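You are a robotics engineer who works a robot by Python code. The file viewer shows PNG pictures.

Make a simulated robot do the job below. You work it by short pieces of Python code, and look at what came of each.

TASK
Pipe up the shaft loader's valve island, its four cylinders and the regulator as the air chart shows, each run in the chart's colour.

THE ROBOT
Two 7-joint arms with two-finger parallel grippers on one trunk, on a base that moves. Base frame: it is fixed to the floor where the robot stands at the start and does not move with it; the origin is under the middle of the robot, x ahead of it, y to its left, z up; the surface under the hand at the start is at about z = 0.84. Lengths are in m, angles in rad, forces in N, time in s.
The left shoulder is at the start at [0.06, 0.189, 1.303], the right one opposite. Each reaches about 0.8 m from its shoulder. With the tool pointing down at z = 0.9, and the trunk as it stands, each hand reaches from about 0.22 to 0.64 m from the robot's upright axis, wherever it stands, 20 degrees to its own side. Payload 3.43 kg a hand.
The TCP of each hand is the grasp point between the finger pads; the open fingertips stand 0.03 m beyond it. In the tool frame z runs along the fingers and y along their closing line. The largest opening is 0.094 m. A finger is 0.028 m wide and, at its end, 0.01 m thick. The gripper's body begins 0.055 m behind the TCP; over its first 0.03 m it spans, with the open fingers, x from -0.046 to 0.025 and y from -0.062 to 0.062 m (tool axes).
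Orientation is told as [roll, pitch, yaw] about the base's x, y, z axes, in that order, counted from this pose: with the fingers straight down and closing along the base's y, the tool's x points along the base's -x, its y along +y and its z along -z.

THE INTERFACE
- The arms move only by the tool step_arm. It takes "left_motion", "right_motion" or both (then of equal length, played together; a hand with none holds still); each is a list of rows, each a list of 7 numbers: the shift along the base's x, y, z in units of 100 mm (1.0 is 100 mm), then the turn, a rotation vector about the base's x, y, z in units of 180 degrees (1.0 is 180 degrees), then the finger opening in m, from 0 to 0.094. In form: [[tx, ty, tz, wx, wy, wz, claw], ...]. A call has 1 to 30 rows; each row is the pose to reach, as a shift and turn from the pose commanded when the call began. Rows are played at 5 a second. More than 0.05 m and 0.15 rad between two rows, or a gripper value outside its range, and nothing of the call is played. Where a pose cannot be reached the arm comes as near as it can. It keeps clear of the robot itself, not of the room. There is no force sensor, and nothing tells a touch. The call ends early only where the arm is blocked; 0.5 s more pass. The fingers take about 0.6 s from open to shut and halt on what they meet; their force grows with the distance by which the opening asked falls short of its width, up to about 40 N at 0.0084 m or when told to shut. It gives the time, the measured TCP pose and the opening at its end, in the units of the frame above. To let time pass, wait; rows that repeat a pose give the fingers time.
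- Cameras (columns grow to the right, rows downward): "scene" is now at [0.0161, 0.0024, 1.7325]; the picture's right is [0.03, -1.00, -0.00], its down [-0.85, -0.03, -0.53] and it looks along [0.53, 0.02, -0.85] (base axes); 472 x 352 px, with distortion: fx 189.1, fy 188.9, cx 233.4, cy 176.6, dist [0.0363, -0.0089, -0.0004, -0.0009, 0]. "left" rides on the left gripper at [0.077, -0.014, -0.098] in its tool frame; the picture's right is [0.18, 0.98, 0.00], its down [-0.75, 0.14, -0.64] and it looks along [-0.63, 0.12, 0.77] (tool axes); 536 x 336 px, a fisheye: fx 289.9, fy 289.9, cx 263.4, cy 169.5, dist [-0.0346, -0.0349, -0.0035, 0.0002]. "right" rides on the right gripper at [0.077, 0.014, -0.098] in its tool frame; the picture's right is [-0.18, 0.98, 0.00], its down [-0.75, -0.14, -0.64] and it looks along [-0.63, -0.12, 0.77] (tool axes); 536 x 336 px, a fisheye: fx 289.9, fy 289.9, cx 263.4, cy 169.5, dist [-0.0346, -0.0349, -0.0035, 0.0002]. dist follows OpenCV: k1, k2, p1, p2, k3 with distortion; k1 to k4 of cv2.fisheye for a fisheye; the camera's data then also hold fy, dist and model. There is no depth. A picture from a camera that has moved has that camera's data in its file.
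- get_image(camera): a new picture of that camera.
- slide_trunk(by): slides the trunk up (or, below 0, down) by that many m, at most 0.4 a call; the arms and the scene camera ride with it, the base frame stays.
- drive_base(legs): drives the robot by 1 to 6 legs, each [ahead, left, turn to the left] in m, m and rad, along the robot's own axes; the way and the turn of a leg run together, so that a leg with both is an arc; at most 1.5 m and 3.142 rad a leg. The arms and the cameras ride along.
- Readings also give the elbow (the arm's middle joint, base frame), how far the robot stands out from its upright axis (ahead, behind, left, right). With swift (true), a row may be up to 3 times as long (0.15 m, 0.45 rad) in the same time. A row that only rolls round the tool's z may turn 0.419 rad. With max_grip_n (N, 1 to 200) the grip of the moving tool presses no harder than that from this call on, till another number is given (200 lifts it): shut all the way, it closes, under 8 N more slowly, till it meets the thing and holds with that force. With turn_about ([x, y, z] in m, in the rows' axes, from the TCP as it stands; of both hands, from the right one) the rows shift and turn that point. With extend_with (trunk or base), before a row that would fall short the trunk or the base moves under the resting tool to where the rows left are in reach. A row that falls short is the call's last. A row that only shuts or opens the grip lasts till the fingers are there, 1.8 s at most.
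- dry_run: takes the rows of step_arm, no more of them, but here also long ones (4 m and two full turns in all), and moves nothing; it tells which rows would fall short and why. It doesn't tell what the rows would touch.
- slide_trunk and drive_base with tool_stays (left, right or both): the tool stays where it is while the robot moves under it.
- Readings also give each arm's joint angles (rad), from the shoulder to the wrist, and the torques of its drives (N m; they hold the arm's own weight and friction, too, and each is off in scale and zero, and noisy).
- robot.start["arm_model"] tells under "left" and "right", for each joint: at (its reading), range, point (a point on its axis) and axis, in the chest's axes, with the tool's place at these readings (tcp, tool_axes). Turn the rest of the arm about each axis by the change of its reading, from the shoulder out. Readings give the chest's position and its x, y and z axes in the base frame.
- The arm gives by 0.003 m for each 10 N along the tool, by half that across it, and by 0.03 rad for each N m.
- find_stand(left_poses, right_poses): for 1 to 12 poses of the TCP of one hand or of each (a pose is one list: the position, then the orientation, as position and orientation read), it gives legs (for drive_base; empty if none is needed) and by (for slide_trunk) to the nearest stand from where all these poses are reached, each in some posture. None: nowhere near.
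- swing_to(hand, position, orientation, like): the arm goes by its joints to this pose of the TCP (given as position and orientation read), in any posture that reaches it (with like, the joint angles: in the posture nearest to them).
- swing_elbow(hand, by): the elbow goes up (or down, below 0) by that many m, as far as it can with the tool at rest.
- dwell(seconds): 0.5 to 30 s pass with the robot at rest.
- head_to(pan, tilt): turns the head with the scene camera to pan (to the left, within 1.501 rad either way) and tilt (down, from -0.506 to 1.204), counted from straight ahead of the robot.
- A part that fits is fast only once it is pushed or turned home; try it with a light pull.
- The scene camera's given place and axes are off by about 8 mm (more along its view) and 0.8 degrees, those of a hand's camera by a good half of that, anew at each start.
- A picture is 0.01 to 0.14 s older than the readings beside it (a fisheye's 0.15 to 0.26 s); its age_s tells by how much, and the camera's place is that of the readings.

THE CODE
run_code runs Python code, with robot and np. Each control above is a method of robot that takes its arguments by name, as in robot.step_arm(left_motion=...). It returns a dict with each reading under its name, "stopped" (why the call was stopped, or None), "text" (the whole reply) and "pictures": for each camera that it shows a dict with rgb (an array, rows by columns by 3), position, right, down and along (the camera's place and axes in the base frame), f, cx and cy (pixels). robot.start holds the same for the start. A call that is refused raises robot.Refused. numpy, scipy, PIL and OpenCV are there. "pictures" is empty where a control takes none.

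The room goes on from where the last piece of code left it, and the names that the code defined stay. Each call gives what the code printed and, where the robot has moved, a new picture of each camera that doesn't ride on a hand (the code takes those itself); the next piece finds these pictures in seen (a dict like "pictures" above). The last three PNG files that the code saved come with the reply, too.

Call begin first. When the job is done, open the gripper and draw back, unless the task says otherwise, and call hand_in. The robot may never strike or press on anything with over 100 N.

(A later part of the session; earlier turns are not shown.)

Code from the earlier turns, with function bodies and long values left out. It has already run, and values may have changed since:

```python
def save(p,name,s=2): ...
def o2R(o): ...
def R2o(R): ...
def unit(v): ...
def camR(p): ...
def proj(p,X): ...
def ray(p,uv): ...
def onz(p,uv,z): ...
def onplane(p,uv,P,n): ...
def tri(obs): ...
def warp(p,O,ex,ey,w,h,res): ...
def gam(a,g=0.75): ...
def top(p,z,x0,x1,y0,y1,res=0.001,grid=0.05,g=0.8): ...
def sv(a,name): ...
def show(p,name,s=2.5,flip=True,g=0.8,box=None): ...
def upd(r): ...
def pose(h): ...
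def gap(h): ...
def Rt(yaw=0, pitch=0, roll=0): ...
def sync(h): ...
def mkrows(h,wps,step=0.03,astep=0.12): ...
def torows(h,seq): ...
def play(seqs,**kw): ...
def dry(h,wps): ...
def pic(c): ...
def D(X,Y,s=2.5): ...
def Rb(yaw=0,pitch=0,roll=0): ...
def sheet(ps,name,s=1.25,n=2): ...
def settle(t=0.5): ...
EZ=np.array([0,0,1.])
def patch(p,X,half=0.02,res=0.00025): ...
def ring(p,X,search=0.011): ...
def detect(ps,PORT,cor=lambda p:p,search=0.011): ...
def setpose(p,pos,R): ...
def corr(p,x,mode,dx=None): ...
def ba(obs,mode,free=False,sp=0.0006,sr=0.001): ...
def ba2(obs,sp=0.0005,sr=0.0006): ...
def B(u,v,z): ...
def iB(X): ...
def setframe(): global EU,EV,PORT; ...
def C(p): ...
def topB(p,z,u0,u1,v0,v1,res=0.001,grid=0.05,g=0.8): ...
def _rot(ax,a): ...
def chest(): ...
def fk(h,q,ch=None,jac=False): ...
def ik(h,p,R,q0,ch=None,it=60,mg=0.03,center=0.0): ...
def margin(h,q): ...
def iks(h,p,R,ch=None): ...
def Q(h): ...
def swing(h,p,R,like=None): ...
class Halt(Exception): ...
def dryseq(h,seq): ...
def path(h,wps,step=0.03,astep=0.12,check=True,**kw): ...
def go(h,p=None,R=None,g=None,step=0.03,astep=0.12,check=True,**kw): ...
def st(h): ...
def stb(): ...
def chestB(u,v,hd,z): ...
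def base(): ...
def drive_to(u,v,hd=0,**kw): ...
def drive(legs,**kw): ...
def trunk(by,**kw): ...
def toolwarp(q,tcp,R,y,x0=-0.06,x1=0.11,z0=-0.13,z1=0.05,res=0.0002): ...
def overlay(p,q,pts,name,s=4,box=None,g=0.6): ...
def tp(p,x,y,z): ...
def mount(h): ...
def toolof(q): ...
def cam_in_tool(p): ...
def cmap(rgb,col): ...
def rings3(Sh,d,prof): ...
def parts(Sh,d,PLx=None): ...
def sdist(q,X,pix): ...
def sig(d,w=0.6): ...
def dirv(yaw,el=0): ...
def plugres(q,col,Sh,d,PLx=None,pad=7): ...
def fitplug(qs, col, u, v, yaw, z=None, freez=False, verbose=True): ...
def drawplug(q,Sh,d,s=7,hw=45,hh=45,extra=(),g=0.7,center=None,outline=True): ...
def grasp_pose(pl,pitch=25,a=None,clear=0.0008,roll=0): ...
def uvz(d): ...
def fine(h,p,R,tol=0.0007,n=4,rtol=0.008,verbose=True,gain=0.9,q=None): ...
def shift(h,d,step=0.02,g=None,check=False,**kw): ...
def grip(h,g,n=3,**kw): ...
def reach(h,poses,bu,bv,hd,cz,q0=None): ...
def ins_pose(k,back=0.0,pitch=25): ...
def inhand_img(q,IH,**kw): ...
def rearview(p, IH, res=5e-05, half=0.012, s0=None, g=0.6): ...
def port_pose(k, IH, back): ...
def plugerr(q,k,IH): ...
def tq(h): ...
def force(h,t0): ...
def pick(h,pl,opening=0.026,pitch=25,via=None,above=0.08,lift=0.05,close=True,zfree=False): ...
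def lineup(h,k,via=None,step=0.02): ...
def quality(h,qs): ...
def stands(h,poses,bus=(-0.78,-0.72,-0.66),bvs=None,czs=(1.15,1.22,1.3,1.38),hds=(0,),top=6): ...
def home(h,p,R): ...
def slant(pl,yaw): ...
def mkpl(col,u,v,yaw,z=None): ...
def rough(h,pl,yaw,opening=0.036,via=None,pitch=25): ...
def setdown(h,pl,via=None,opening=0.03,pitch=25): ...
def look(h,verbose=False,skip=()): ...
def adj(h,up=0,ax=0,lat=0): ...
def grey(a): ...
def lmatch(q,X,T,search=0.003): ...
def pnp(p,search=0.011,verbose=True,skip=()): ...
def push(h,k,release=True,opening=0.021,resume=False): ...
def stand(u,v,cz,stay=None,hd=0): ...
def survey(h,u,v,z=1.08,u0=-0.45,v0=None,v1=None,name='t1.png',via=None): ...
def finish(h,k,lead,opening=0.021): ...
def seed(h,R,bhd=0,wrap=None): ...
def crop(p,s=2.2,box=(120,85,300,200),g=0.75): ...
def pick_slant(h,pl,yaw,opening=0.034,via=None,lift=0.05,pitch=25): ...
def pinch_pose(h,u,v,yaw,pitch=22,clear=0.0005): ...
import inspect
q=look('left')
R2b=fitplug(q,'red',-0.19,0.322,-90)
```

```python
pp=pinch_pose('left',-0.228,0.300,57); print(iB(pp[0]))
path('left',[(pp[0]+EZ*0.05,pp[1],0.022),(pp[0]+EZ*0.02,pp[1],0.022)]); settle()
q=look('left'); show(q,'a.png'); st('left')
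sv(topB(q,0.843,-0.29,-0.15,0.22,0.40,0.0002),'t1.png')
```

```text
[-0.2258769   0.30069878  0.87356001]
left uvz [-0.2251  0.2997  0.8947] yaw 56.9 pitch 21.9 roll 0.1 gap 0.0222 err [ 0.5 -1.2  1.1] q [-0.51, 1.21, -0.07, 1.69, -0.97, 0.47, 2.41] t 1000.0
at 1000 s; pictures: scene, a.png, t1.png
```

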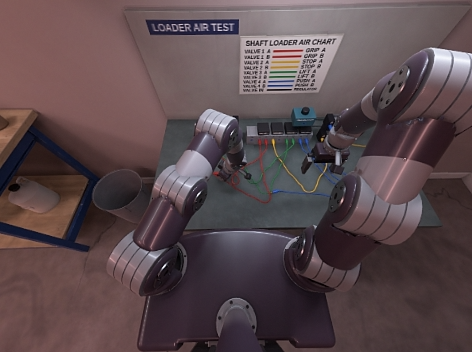

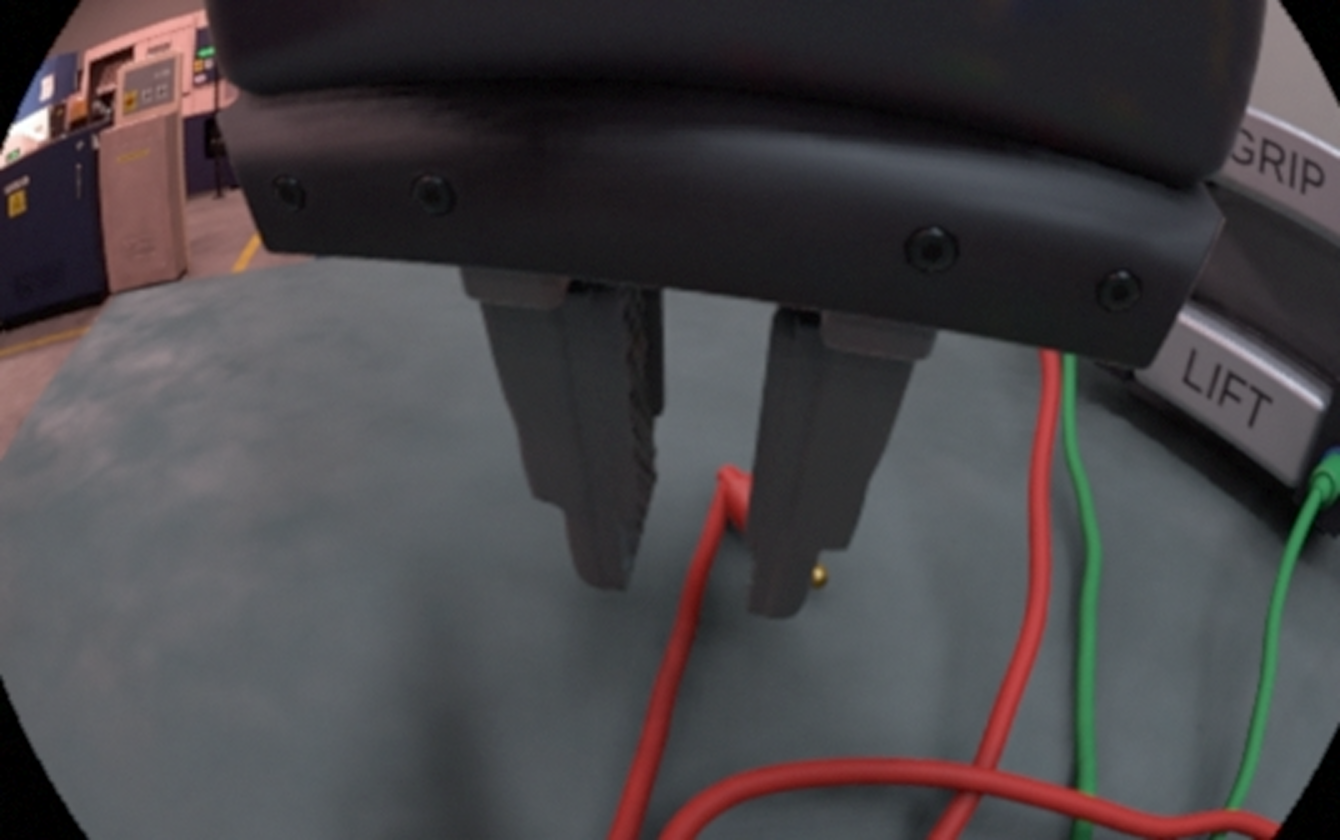

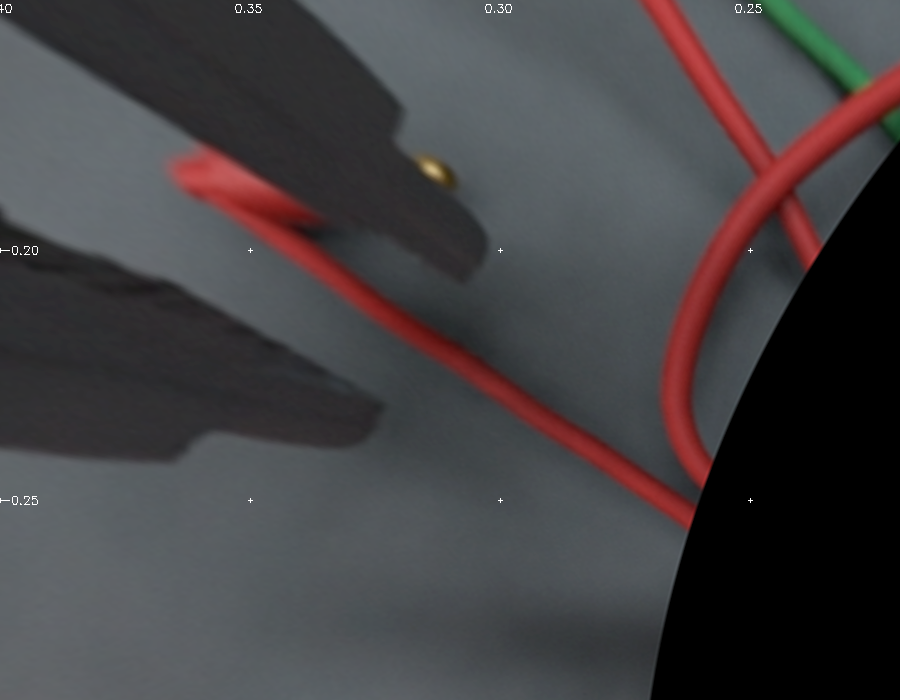

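```python
go('left',pp[0]+EZ*0.0005,pp[1],step=0.01); settle(); st('left')
print('gap',grip('left',0.002,4)); settle()
p1=pinch_pose('left',-0.262,0.335,30); p2=pinch_pose('left',-0.335,0.35,5)
path('left',[(pp[0]+EZ*0.008,pp[1]),(p1[0]+EZ*0.008,p1[1]),(p2[0]+EZ*0.006,p2[1])],step=0.015); settle()
q=look('left'); show(q,'a.png'); st('left')
```

```text
left uvz [-0.2265  0.2983  0.8741] yaw 56.9 pitch 21.9 roll 0.1 gap 0.0222 err [-1.2 -2.1  0. ] q [-0.51, 1.26, -0.06, 1.65, -1.0, 0.46, 2.45] t 1001.2
gap 0.0042
left uvz [-0.3352  0.3491  0.8779] yaw 4.9 pitch 21.8 roll 0.0 gap 0.0042 err [-1.9  0.9 -1.7] q [-0.41, 0.26, 1.47, 1.34, -2.54, 0.32, 3.03] t 1006.1
at 1006 s; pictures: scene, a.png
```

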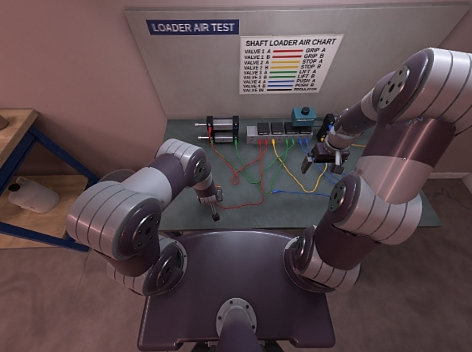

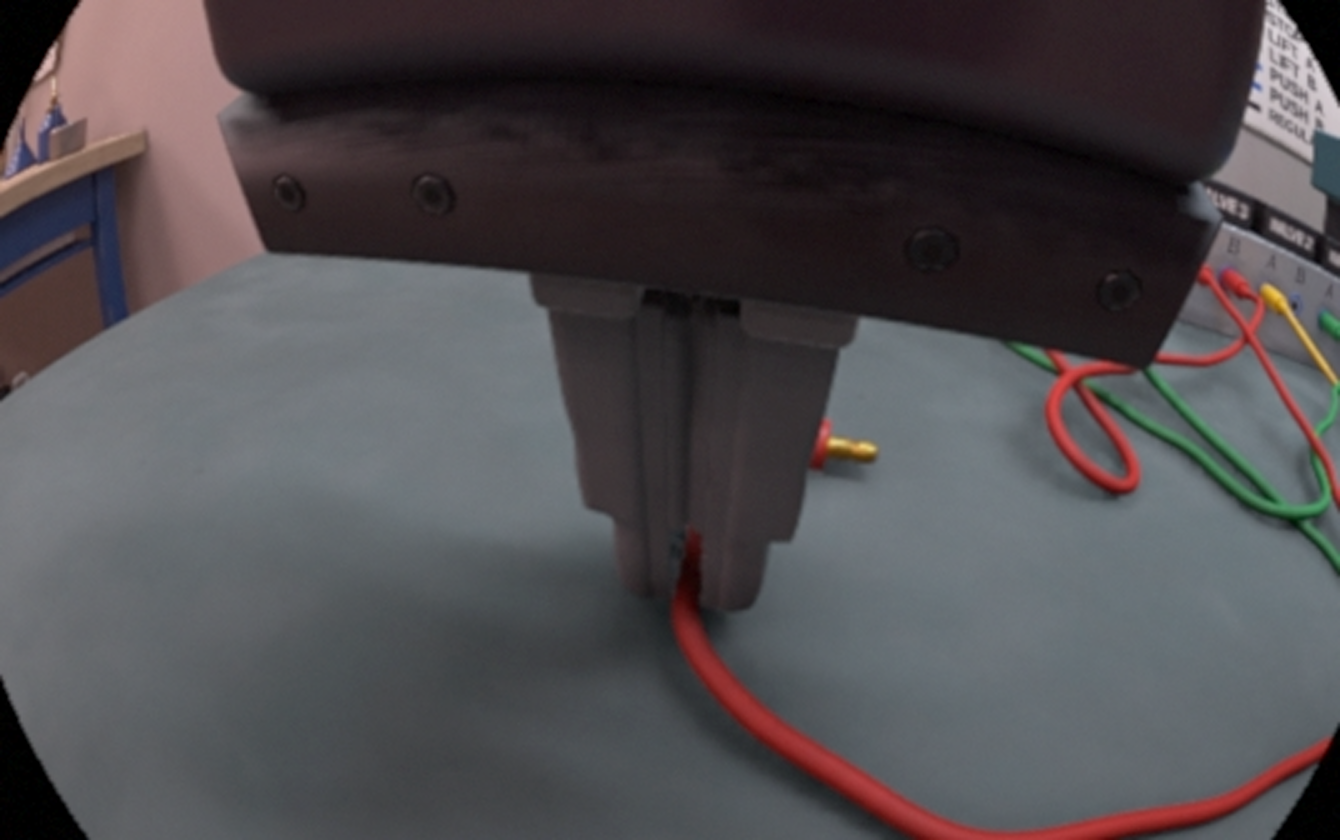

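```python
grip('left',0.022,4); shift('left',EZ*0.10); settle()
home('left',B(-0.28,0.35,1.02),Rb(0,0)); settle()
q=look('left'); show(q,'a.png')
sv(topB(q,0.847,-0.38,-0.18,0.22,0.42,0.0002),'t1.png')
```

```text
left uvz [-0.279   0.3493  1.0202] yaw -0.0 pitch -0.3 roll 0.2 gap 0.0223 err [ 0.7 -1.   0.2] q [-0.25, 0.44, 0.51, 1.73, -0.0, 0.47, 0.25] t 1012.1
at 1013 s; pictures: scene, a.png, t1.png
```

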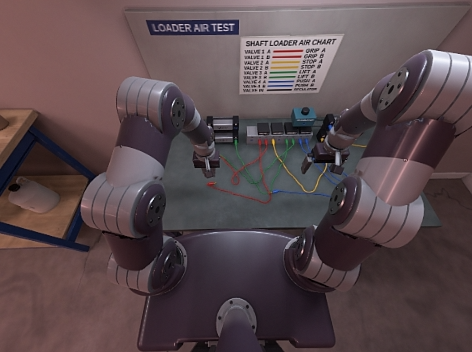

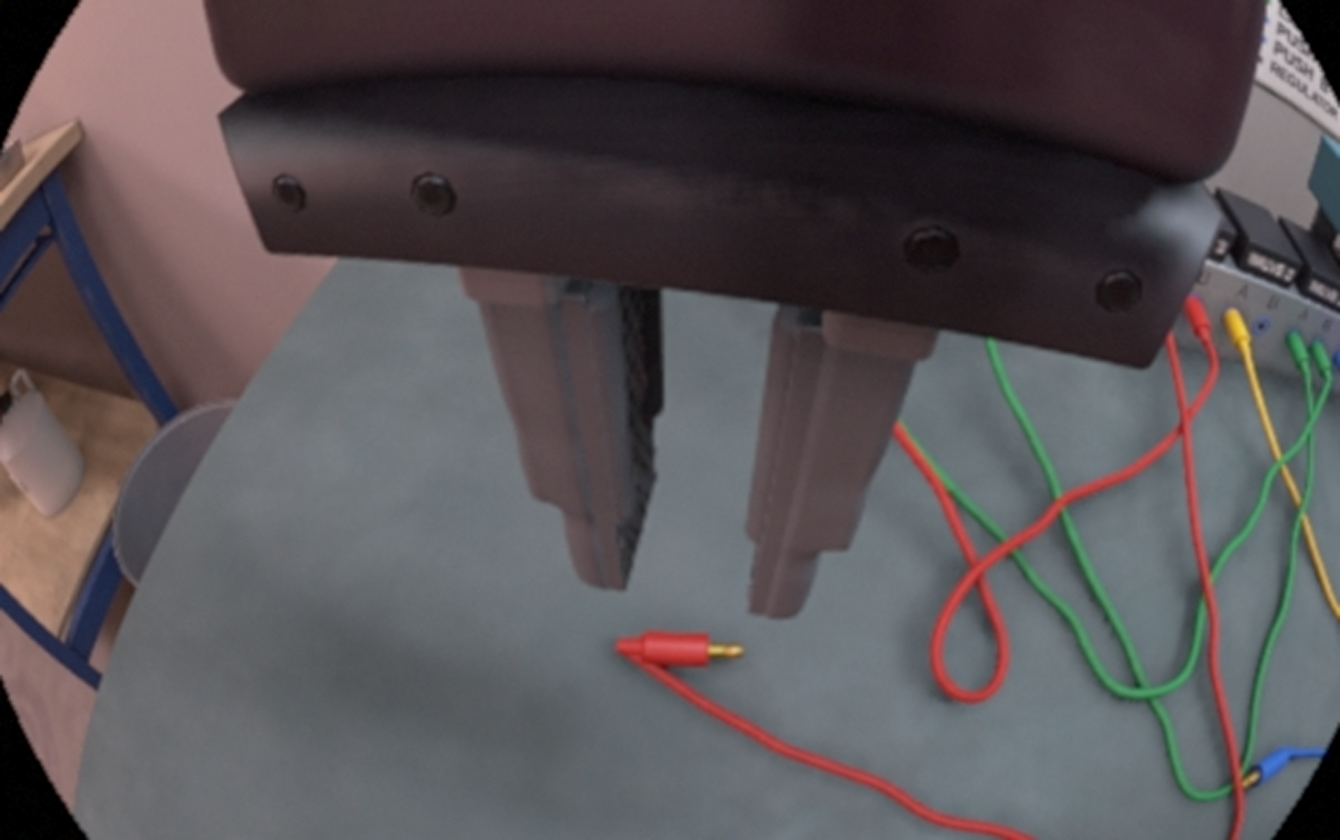

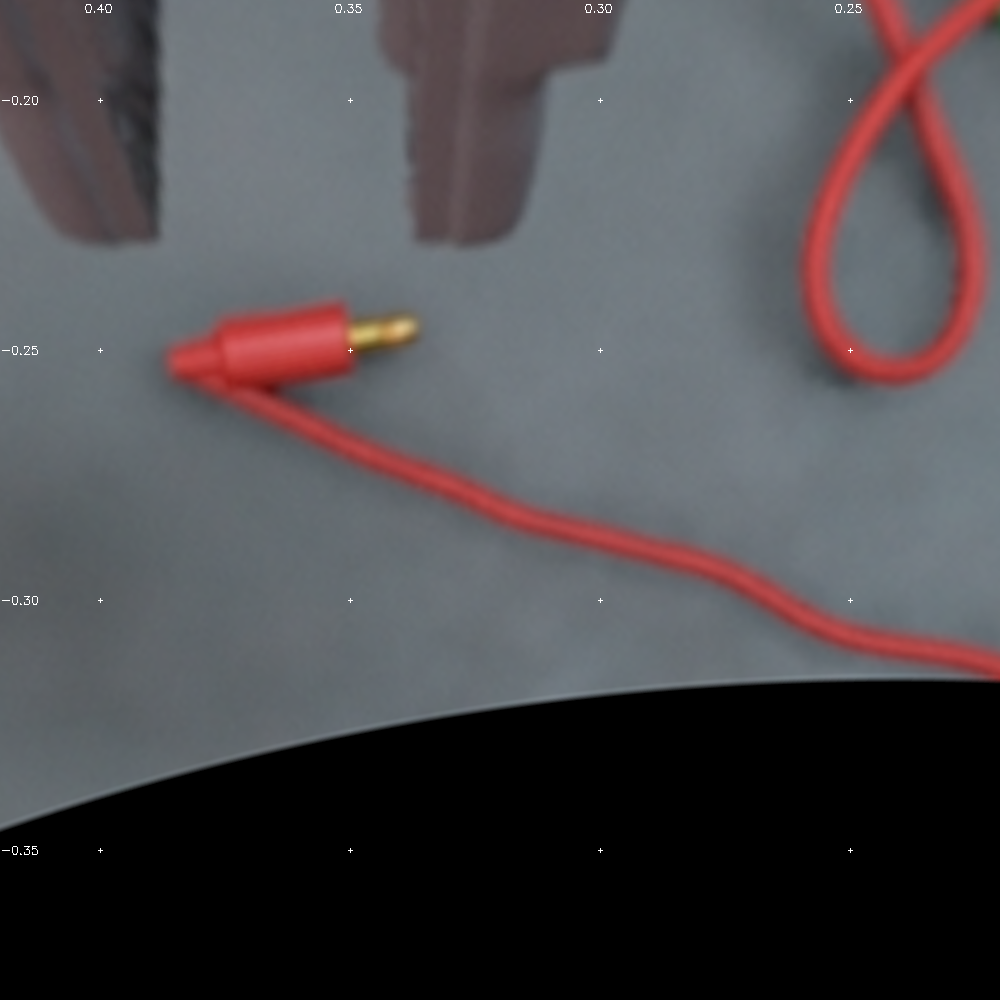

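```python
path('left',[(B(-0.33,0.55,1.08),Rb(0,0),0.094)])
pp=pinch_pose('right',-0.2865,0.305,76,pitch=15)
path('right',[(B(-0.30,0.15,1.02),Rb(40,5),0.022),(pp[0]+EZ*0.06,pp[1],0.022),(pp[0]+EZ*0.02,pp[1],0.022)]); settle()
q=look('right'); show(q,'a.png'); st('right')
sv(topB(q,0.843,-0.36,-0.2,0.22,0.42,0.0002),'t1.png')
```

```text
right uvz [-0.2856  0.3112  0.8943] yaw 75.9 pitch 14.9 roll -0.3 gap 0.0219 err [-1.   1.2  1.2] q [-0.52, 0.74, 0.8, 1.26, 0.87, 0.24, -1.64] t 1019.6
at 1020 s; pictures: scene, a.png, t1.png
```

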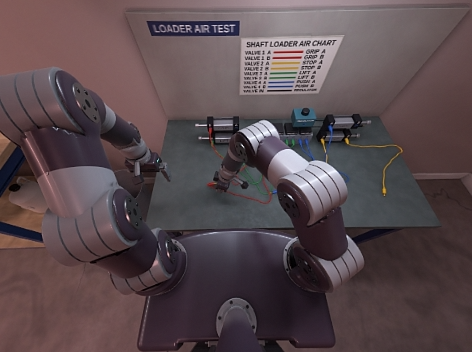

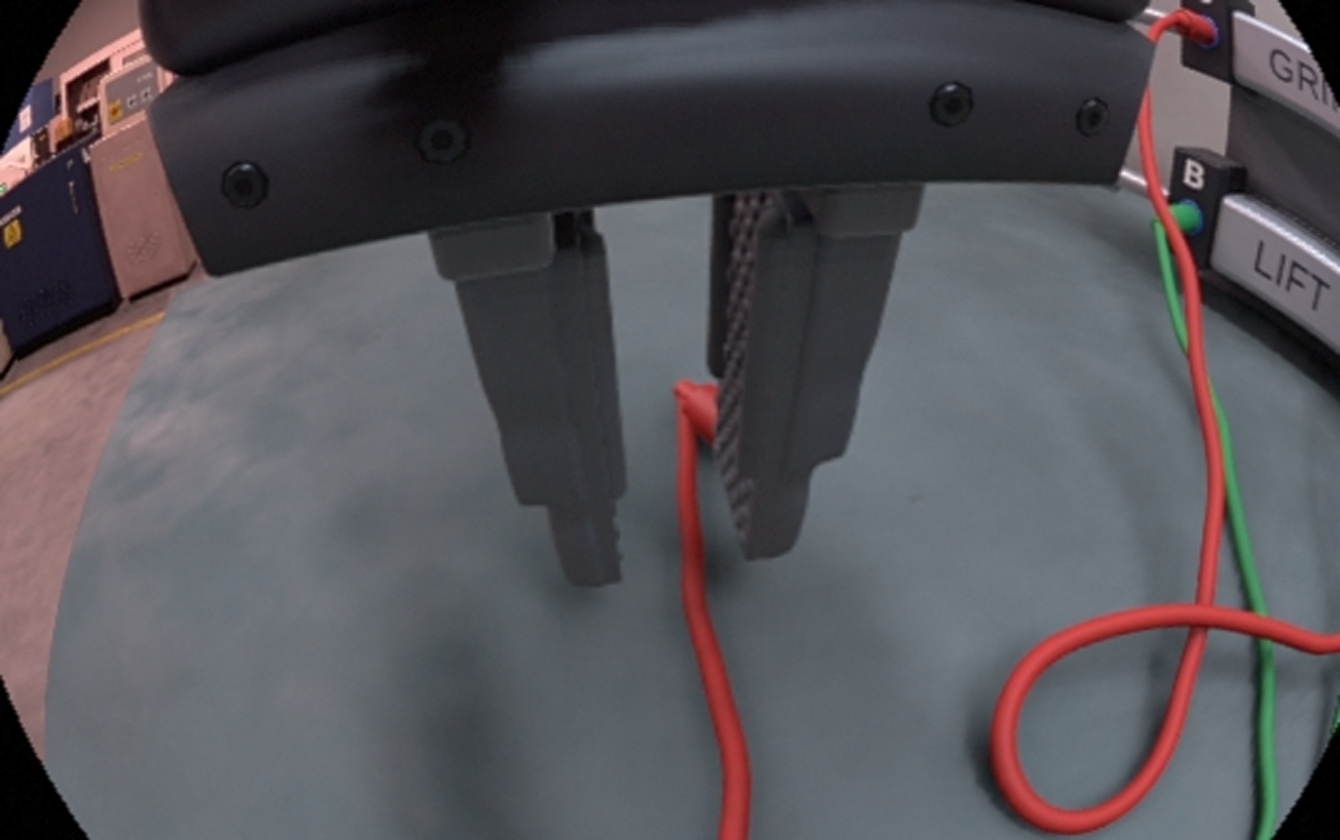

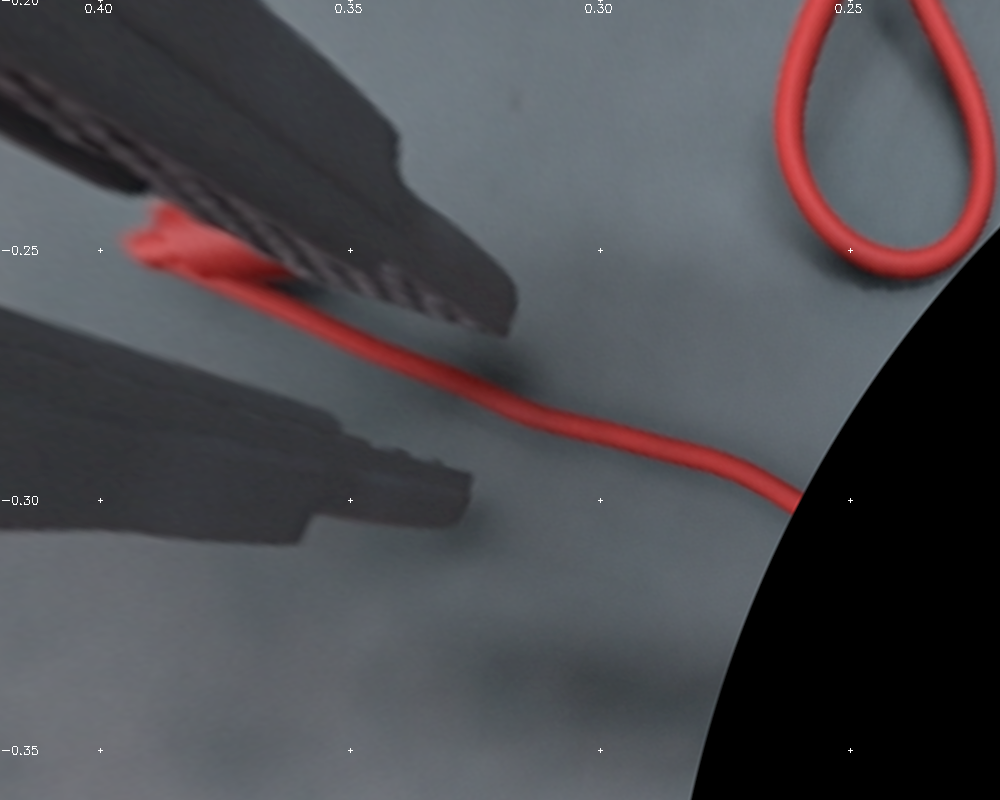

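```python
go('right',pp[0]+EZ*0.0005,pp[1],step=0.01); settle()
print('gap',grip('right',0.002,4)); settle()
path('right',[(pp[0]+EZ*0.14,Rb(70,5))],step=0.015); robot.dwell(seconds=1.5)
q=look('right'); show(q,'a.png'); st('right')
ql=look('left'); show(ql,'b.png')
```

```text
gap 0.0043
right uvz [-0.2846  0.3104  1.0127] yaw 70.0 pitch 5.2 roll -0.1 gap 0.0043 err [-0.3  0.1 -0.4] q [-0.58, 0.65, 0.33, 1.63, 0.12, 0.46, -0.74] t 1025.0
at 1027 s; pictures: scene, a.png, b.png
```

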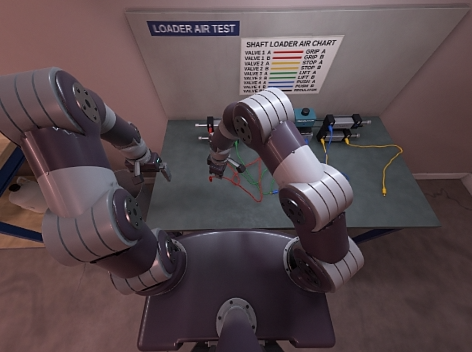

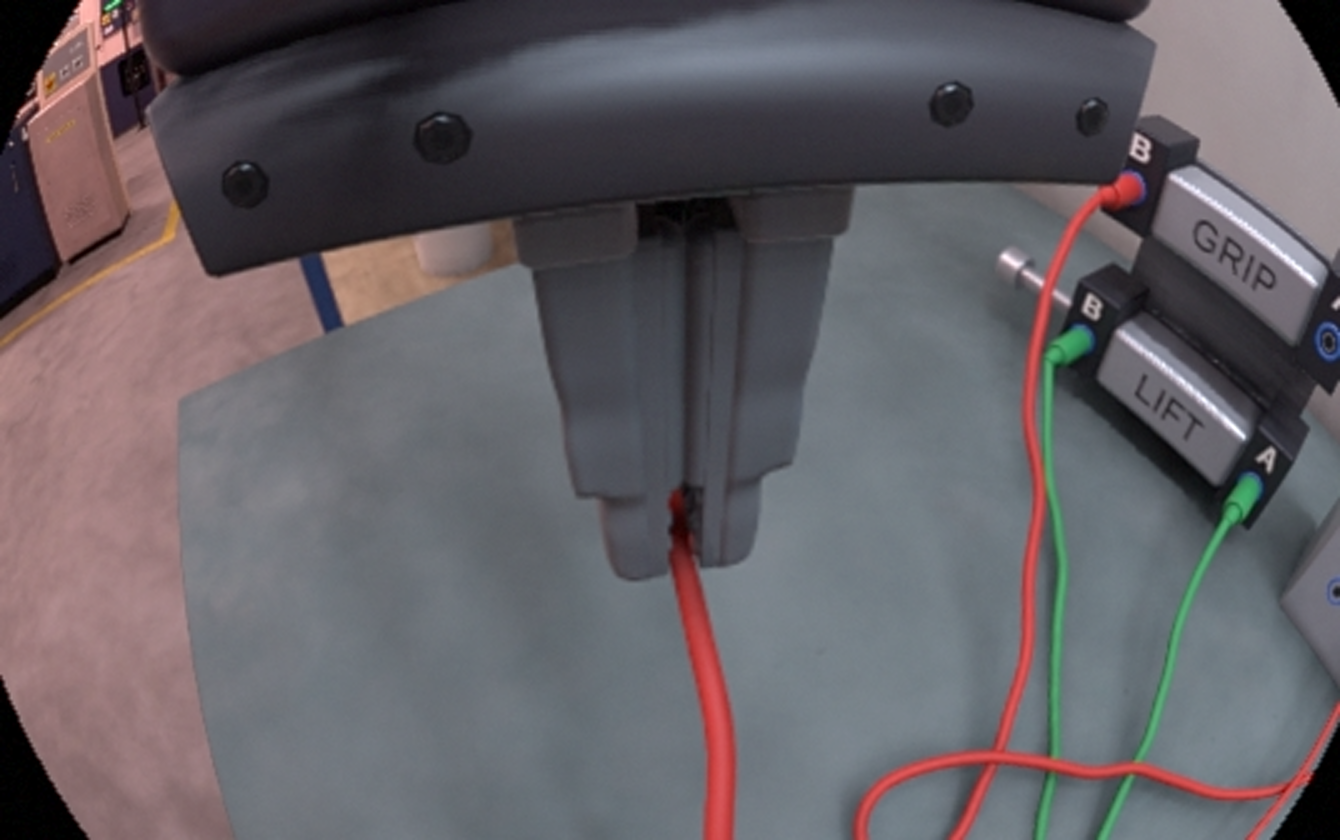

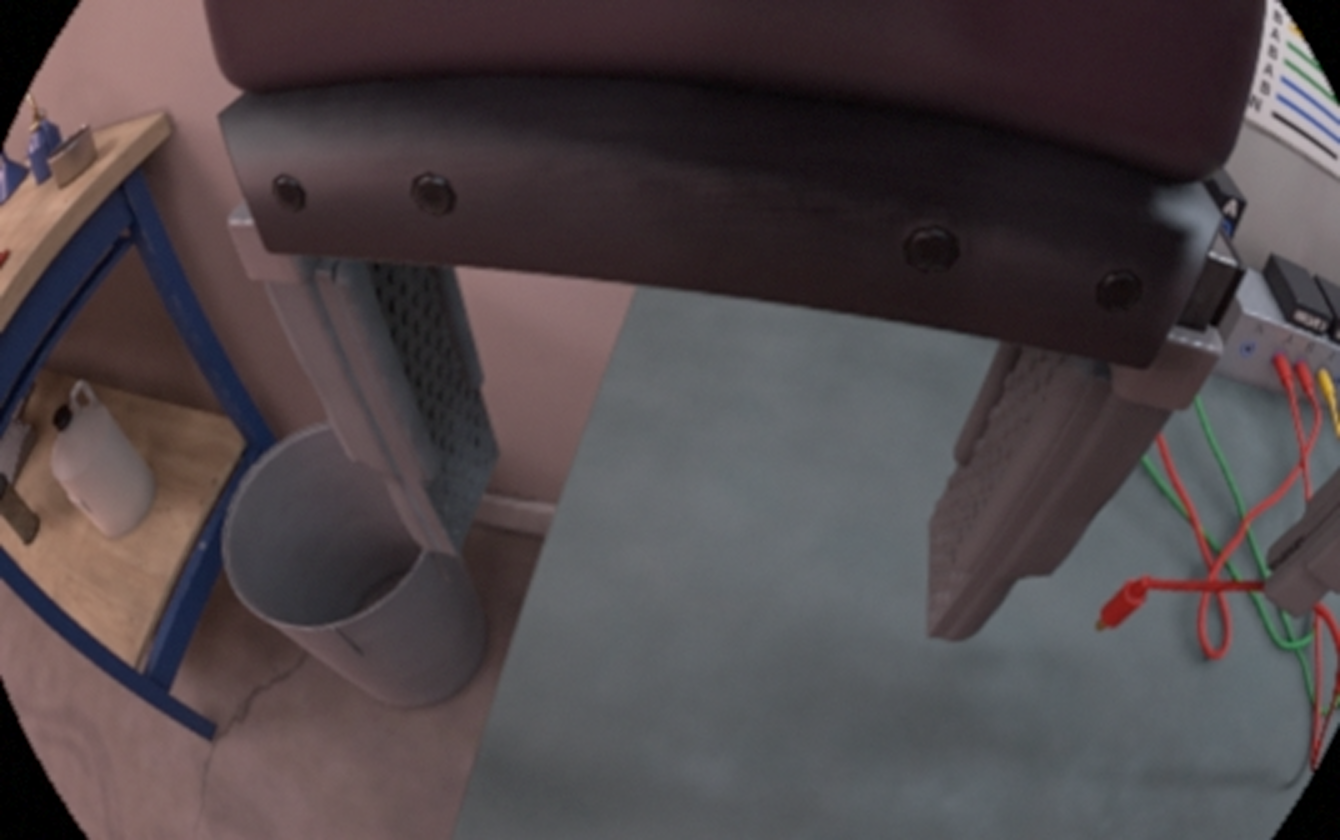

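```python
a=pinch_pose('right',-0.23,0.33,25,pitch=3); b_=pinch_pose('right',-0.325,0.29,25,pitch=8)
path('right',[(a[0]+EZ*0.13,a[1]),(a[0]+EZ*0.10,a[1])],step=0.015); robot.dwell(seconds=1.5)
path('right',[(b_[0]+EZ*0.004,b_[1])],step=0.01); settle(); st('right')
ql=look('left'); show(ql,'b.png')
grip('right',0.02,4); shift('right',EZ*0.03,step=0.015); path('right',[(B(-0.28,0.30,1.02),Rb(10,0),0.094)]); settle()
q=look('right'); show(q,'a.png'); st('right')
sv(topB(q,0.847,-0.34,-0.1,0.2,0.46,0.00025),'t1.png')
```

```text
right uvz [-0.3164  0.2947  0.8766] yaw 24.9 pitch 7.7 roll 0.1 gap 0.0043 err [-0.1  1.4  0.4] q [-0.64, 0.83, 0.63, 1.48, -0.34, 0.07, 0.54] t 1035.4
right uvz [-0.2798  0.2995  1.0181] yaw 10.1 pitch -0.3 roll 0.1 gap 0.0935 err [ 0.  -0.5 -1.9] q [-0.58, 0.68, 0.31, 1.57, 0.0, 0.58, 0.4] t 1039.5
at 1039 s; pictures: scene, b.png, a.png, t1.png
```

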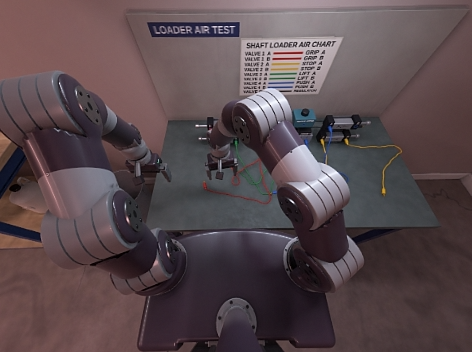

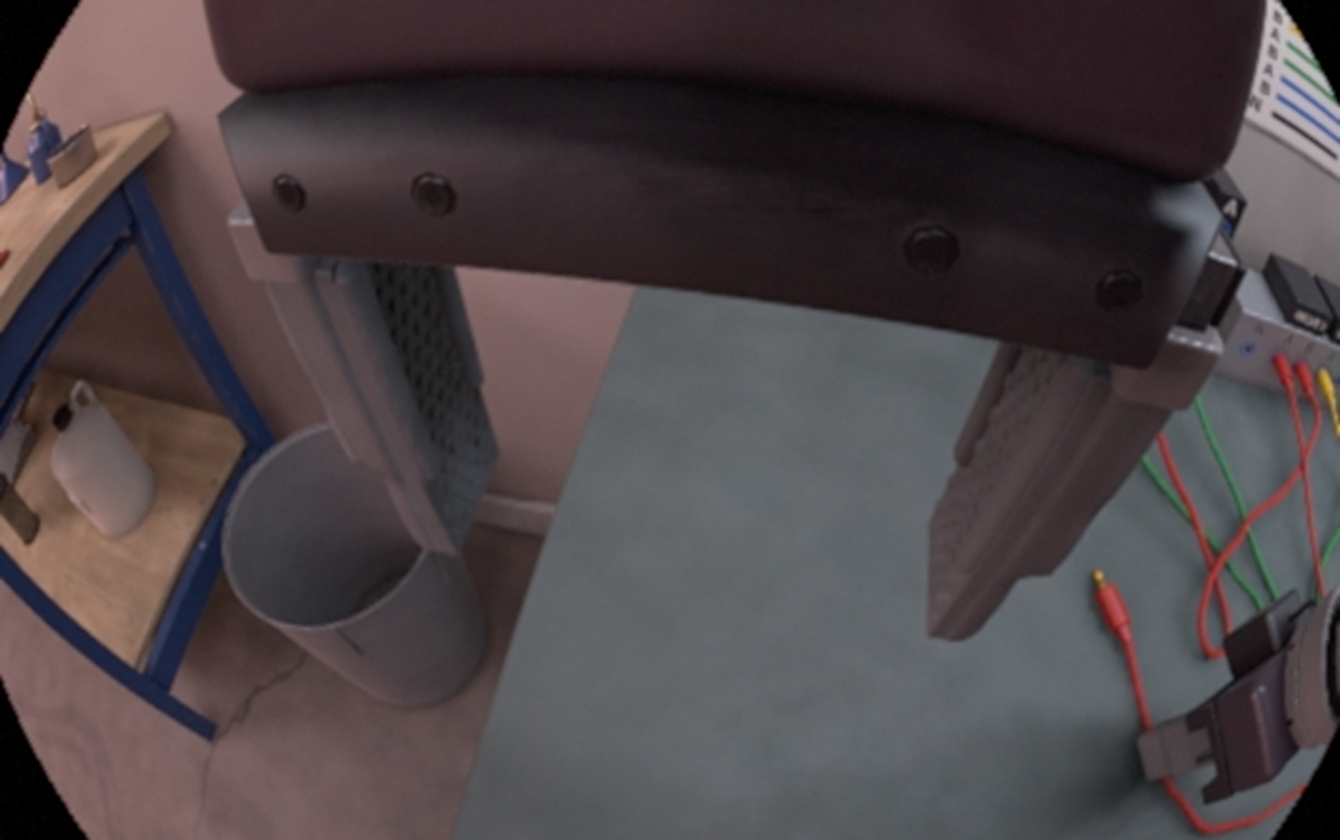

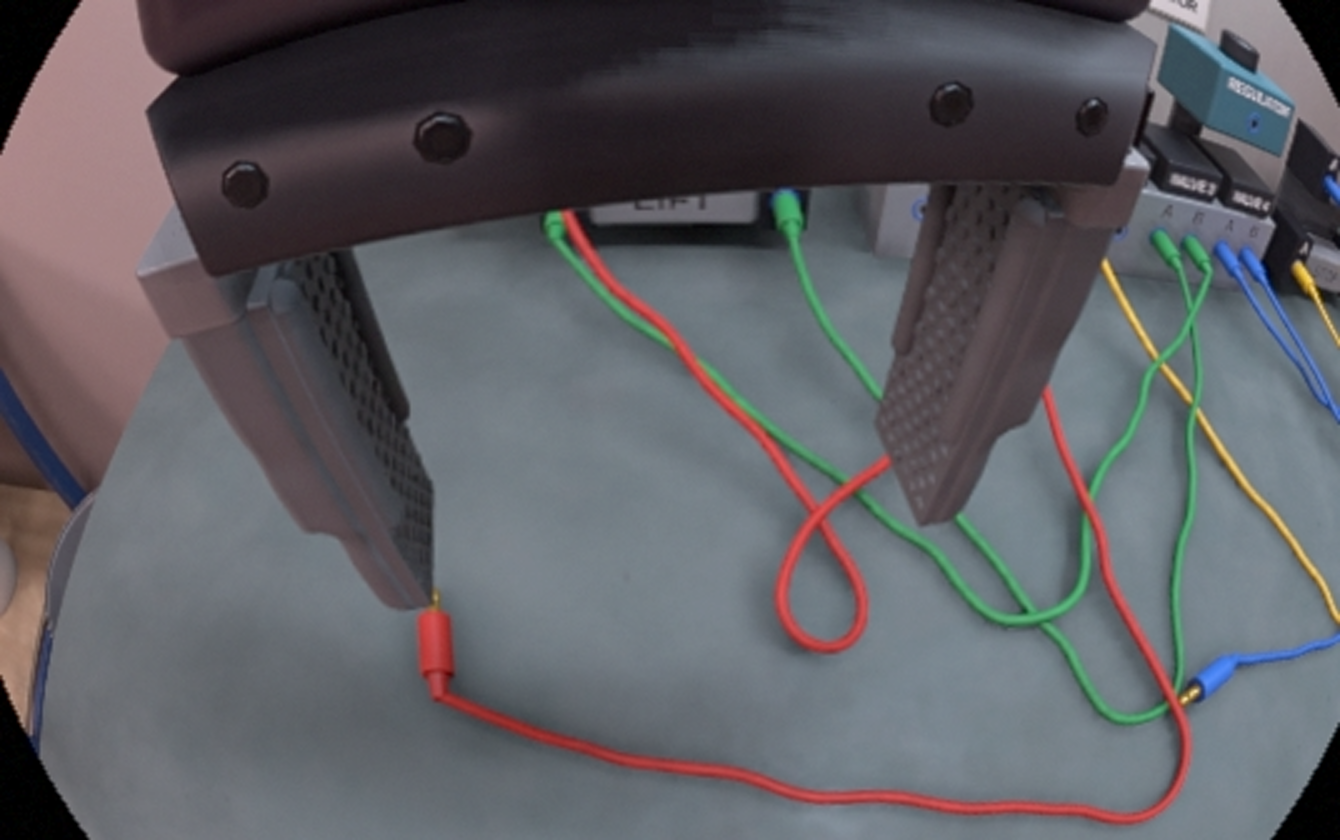

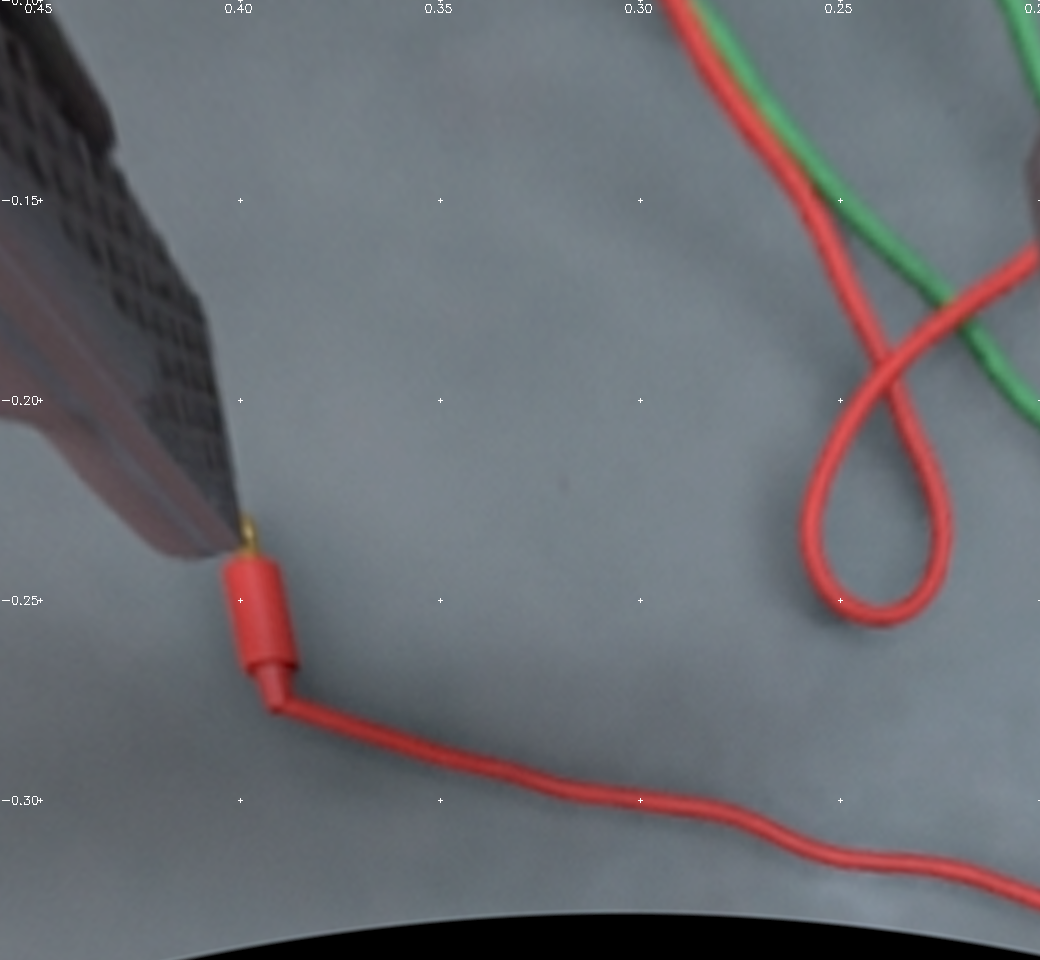

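```python
R2b=fitplug(q,'red',-0.239,0.397,12)
path('right',[(B(-0.33,0.0,1.10),Rb(0,0))])
gp=grasp_pose(R2b)
o=stands('left',[gp,(gp[0]+EZ*0.08,gp[1])],bus=(-0.78,-0.74,-0.70),bvs=(0.1,0.18,0.25),czs=(1.16,1.2,1.25))
o=stands('left',[ins_pose('GA',0),ins_pose('GA',0.06)],bus=(-0.74,-0.70,-0.66),bvs=(0.0,0.05,0.1,0.18),czs=(1.16,1.2,1.25))
stb()
```

```text
red plug u -0.2420 v 0.3972 yaw 11.6 z 0.8470 el -0.0 rms 0.140
m 0.18 u -0.78 v 0.25 hd 0 cz 1.16 [[-0.17, 0.35, 1.18, 1.12, -1.08, 0.18, 1.42], [-0.17, 0.31, 0.78, 1.52, -0.9, 0.2, 1.23]]
m 0.18 u -0.74 v 0.25 hd 0 cz 1.16 [[-0.2, 0.16, 1.38, 1.16, -1.31, 0.17, 1.67], [-0.2, 0.11, 0.99, 1.55, -1.05, 0.19, 1.41]]
m 0.18 u -0.78 v 0.25 hd 0 cz 1.20 [[-0.17, 0.44, 1.29, 0.93, -1.17, 0.17, 1.51], [-0.17, 0.31, 1.0, 1.32, -1.0, 0.19, 1.34]]
m 0.17 u -0.78 v 0.25 hd 0 cz 1.25 [[-0.17, 0.6, 1.37, 0.71, -1.26, 0.16, 1.6], [-0.17, 0.37, 1.21, 1.07, -1.1, 0.18, 1.44]]
m 0.17 u -0.74 v 0.25 hd 0 cz 1.20 [[-0.2, 0.26, 1.49, 0.97, -1.46, 0.17, 1.82], [-0.2, 0.11, 1.22, 1.35, -1.17, 0.18, 1.53]]
m 0.15 u -0.70 v 0.25 hd 0 cz 1.20 [[-0.22, 0.16, 1.51, 1.17, -2.07, 0.2, 2.47], [-0.22, -0.09, 1.38, 1.41, -1.36, 0.18, 1.74]]
m 0.34 u -0.70 v 0.05 hd 0 cz 1.16 [[-0.01, 0.88, 0.22, 1.03, -0.01, 0.57, 0.01], [-0.01, 0.64, 0.34, 1.34, -0.01, 0.38, 0.02]]
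m 0.34 u -0.70 v 0.00 hd 0 cz 1.16 [[0.09, 0.89, 0.21, 1.02, 0.07, 0.58, -0.14], [0.1, 0.65, 0.34, 1.33, 0.11, 0.39, -0.19]]
m 0.33 u -0.70 v 0.10 hd 0 cz 1.16 [[-0.1, 0.9, 0.21, 1.02, -0.08, 0.58, 0.16], [-0.11, 0.65, 0.34, 1.33, -0.13, 0.39, 0.22]]
m 0.33 u -0.66 v 0.18 hd 0 cz 1.16 [[-0.27, 0.79, 0.27, 1.15, -0.23, 0.52, 0.44], [-0.3, 0.58, 0.37, 1.43, -0.36, 0.37, 0.62]]
m 0.29 u -0.70 v 0.18 hd 0 cz 1.16 [[-0.25, 0.98, 0.16, 0.94, -0.17, 0.65, 0.36], [-0.28, 0.71, 0.31, 1.25, -0.26, 0.46, 0.49]]
m 0.29 u -0.70 v 0.10 hd 0 cz 1.20 [[-0.1, 0.96, 0.24, 1.0, -0.09, 0.51, 0.17], [-0.11, 0.72, 0.37, 1.31, -0.16, 0.31, 0.25]]
base uv [-0.699  0.25 ] heading -0.1 chest z 1.2514 stands out [0.42, 0.254, 0.358, 0.314]
at 1043 s; pictures: scene
```

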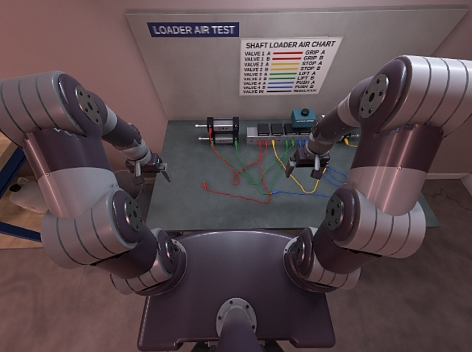

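```python
o=stands('left',[gp,(gp[0]+EZ*0.08,gp[1])],bus=(-0.94,-0.9,-0.86,-0.82),bvs=(0.05,0.12,0.18,0.25),czs=(1.12,1.16,1.2),top=10)
```

```text
m 0.32 u -0.90 v 0.25 hd 0 cz 1.12 [[-0.13, 0.89, 0.36, 1.15, -0.42, 0.35, 0.7], [-0.13, 0.74, 0.31, 1.22, -0.31, 0.48, 0.58]]
m 0.32 u -0.90 v 0.05 hd 0 cz 1.12 [[0.27, 0.95, 0.31, 1.1, 0.08, 0.35, -0.14], [0.27, 0.8, 0.27, 1.15, 0.06, 0.48, -0.11]]
m 0.31 u -0.94 v 0.18 hd 0 cz 1.12 [[0.01, 1.04, 0.26, 0.97, -0.19, 0.44, 0.35], [0.01, 0.9, 0.22, 1.03, -0.15, 0.57, 0.3]]
m 0.30 u -0.94 v 0.12 hd 0 cz 1.12 [[0.12, 1.06, 0.25, 0.95, -0.08, 0.45, 0.14], [0.12, 0.92, 0.21, 1.01, -0.06, 0.58, 0.13]]
m 0.30 u -0.94 v 0.25 hd 0 cz 1.12 [[-0.12, 1.06, 0.25, 0.95, -0.3, 0.48, 0.56], [-0.12, 0.92, 0.2, 1.01, -0.24, 0.61, 0.49]]
m 0.29 u -0.94 v 0.18 hd 0 cz 1.16 [[0.01, 1.14, 0.26, 0.92, -0.21, 0.4, 0.37], [0.01, 0.96, 0.25, 1.01, -0.17, 0.5, 0.33]]
m 0.28 u -0.90 v 0.25 hd 0 cz 1.16 [[-0.13, 0.98, 0.38, 1.1, -0.49, 0.3, 0.78], [-0.13, 0.81, 0.34, 1.19, -0.36, 0.41, 0.64]]
m 0.28 u -0.90 v 0.18 hd 0 cz 1.12 [[0.01, 0.88, 0.37, 1.18, -0.28, 0.3, 0.44], [0.01, 0.73, 0.32, 1.24, -0.19, 0.44, 0.35]]
m 0.28 u -0.90 v 0.12 hd 0 cz 1.12 [[0.13, 0.9, 0.35, 1.17, -0.1, 0.3, 0.16], [0.13, 0.74, 0.3, 1.22, -0.07, 0.44, 0.13]]
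m 0.27 u -0.94 v 0.12 hd 0 cz 1.16 [[0.12, 1.16, 0.25, 0.9, -0.09, 0.4, 0.15], [0.12, 0.98, 0.24, 0.99, -0.07, 0.51, 0.13]]
at 1043 s; pictures: none, as the robot has not moved
```

```python
path('left',[(B(-0.33,0.50,1.03),Rb(5,5),0.03)])
path('right',[(B(-0.33,0.0,1.05),Rb(0,5))])
stand(-0.89,0.14,1.14); stb(); st('left'); st('right')
q=pick('left',R2b,opening=0.028,via=[(B(-0.30,0.40,1.0),Rb(10,12),0.028)]); st('left')
```

```text
base uv [-0.89   0.144] heading -0.2 chest z 1.251 stands out [0.414, 0.249, 0.299, 0.312]
base uv [-0.89   0.144] heading -0.2 chest z 1.1433 stands out [0.411, 0.249, 0.298, 0.314]
left uvz [-0.5195  0.3899  1.0315] yaw 5.0 pitch 5.0 roll 0.2 gap 0.0299 err [0. 0. 0.] q [0.19, -0.06, 0.56, 1.96, 0.01, 0.59, -0.11] t 1048.8
right uvz [-0.5221 -0.1114  1.0499] yaw -0.3 pitch 4.9 roll 0.0 gap 0.0935 err [0. 0. 0.] q [0.22, -0.01, 0.4, 2.03, 0.03, 0.63, -0.24] t 1048.8
red plug u -0.2422 v 0.3990 yaw 12.2 z 0.8470 el 0.0 rms 0.110
red plug u -0.2432 v 0.3986 yaw 12.5 z 0.8470 el 0.0 rms 0.159
red plug u -0.2426 v 0.3988 yaw 12.3 z 0.8470 el 0.0 rms 0.151
in tool before closing [-14.3  -0.2  36.8] [-0.907 -0.005  0.421]
gap 0.0123
gap 0.0123
left uvz [-0.2708  0.393   0.9239] yaw 12.7 pitch 24.8 roll -0.3 gap 0.0123 err [-0.7  0.2 -1.9] q [0.1, 0.72, 0.49, 1.19, -0.16, 0.31, 0.27] t 1057.9
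at 1058 s; pictures: scene, pick.png
```

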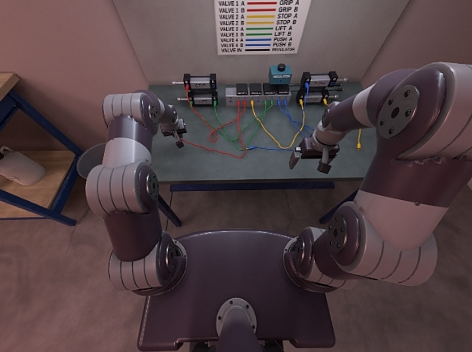

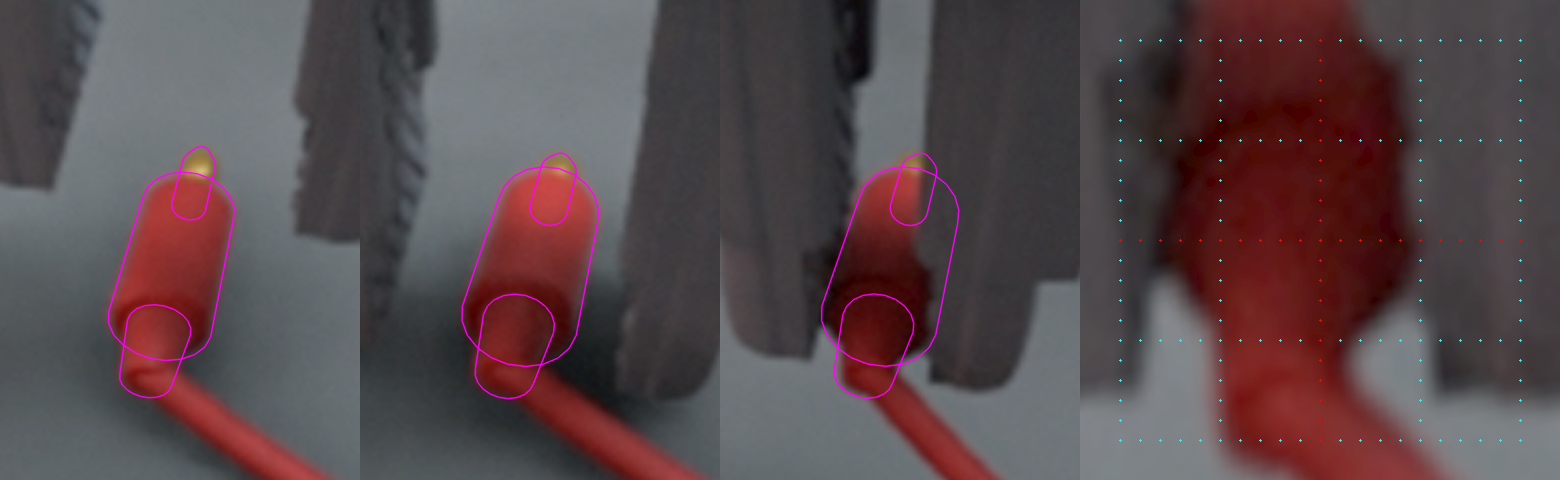

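```python
path('left',[(B(-0.25,0.33,1.0),Rb(5,15)),(B(-0.22,0.25,1.03),Rb(0,12))],step=0.02)
stand(-0.72,0.05,1.16,'left'); st('left')
lineup('left','GA',via=[(B(-0.14,0.235,1.02),Rb(0,20))])
```

```text
Traceback (most recent call last):
  File "code116", line 1, in <module>
    path('left',[(B(-0.25,0.33,1.0),Rb(5,15)),(B(-0.22,0.25,1.03),Rb(0,12))],step=0.02)
    ~~~~^^^^^^^^^^^^^^^^^^^^^^^^^^^^^^^^^^^^^^^^^^^^^^^^^^^^^^^^^^^^^^^^^^^^^^^^^^^^^^^
Halt: left hand would fall short: row 9, 10 (row 9: joint 6 at its end (1 is at the shoulder); short by 0.014 m and 0.017 rad; the last pose is in reach with the trunk moved by 0.1 m; with extend_with the robot looks for a place from which the rows are in reach)
at 1058 s; pictures: scene
```

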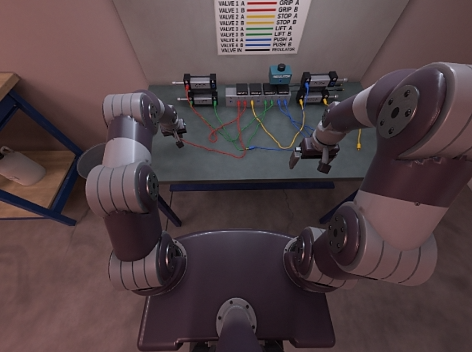

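```python
path('left',[(B(-0.25,0.33,1.0),Rb(5,22))],step=0.02); st('left')
stand(-0.80,0.05,1.15,'left'); st('left')
path('left',[(B(-0.17,0.245,1.02),Rb(0,22))],step=0.02); st('left')
stand(-0.71,0.05,1.15,'left'); st('left')
lineup('left','GA')
```

```text
left uvz [-0.2496  0.3291  0.9978] yaw 4.9 pitch 22.2 roll 0.1 gap 0.0123 err [ 0.2 -1.  -2.2] q [-0.01, 0.7, 0.36, 1.12, -0.07, 0.58, 0.16] t 1059.4
base uv [-0.799  0.051] heading 0.1 chest z 1.1434 stands out [0.574, 0.243, 0.329, 0.313]
left uvz [-0.2509  0.33    0.9977] yaw 5.2 pitch 21.9 roll 0.1 gap 0.0123 err [0. 0. 0.] q [0.2, 0.39, 0.52, 1.46, 0.11, 0.38, -0.21] t 1062.7
left uvz [-0.1709  0.2451  1.0194] yaw -0.1 pitch 22.1 roll 0.1 gap 0.0123 err [-0.8  0.4 -0.6] q [0.01, 0.62, 0.36, 1.17, 0.01, 0.6, -0.02] t 1064.4
base uv [-0.709  0.049] heading 0.1 chest z 1.1439 stands out [0.564, 0.262, 0.256, 0.314]
left uvz [-0.1697  0.2455  1.0197] yaw -0.1 pitch 22.0 roll 0.1 gap 0.0123 err [0. 0. 0.] q [0.02, 0.29, 0.52, 1.54, 0.02, 0.39, -0.04] t 1066.7
left uvz [-0.0462  0.2344  1.0009] yaw -0.3 pitch 25.0 roll 0.1 gap 0.0123 err [-1.1  0.5 -0.5] q [-0.0, 0.77, 0.32, 1.03, 0.0, 0.58, 0.0] t 1071.3
lined up GA [-3.1 -0.3 -0.2] rings 7
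at 1071 s; pictures: scene
```

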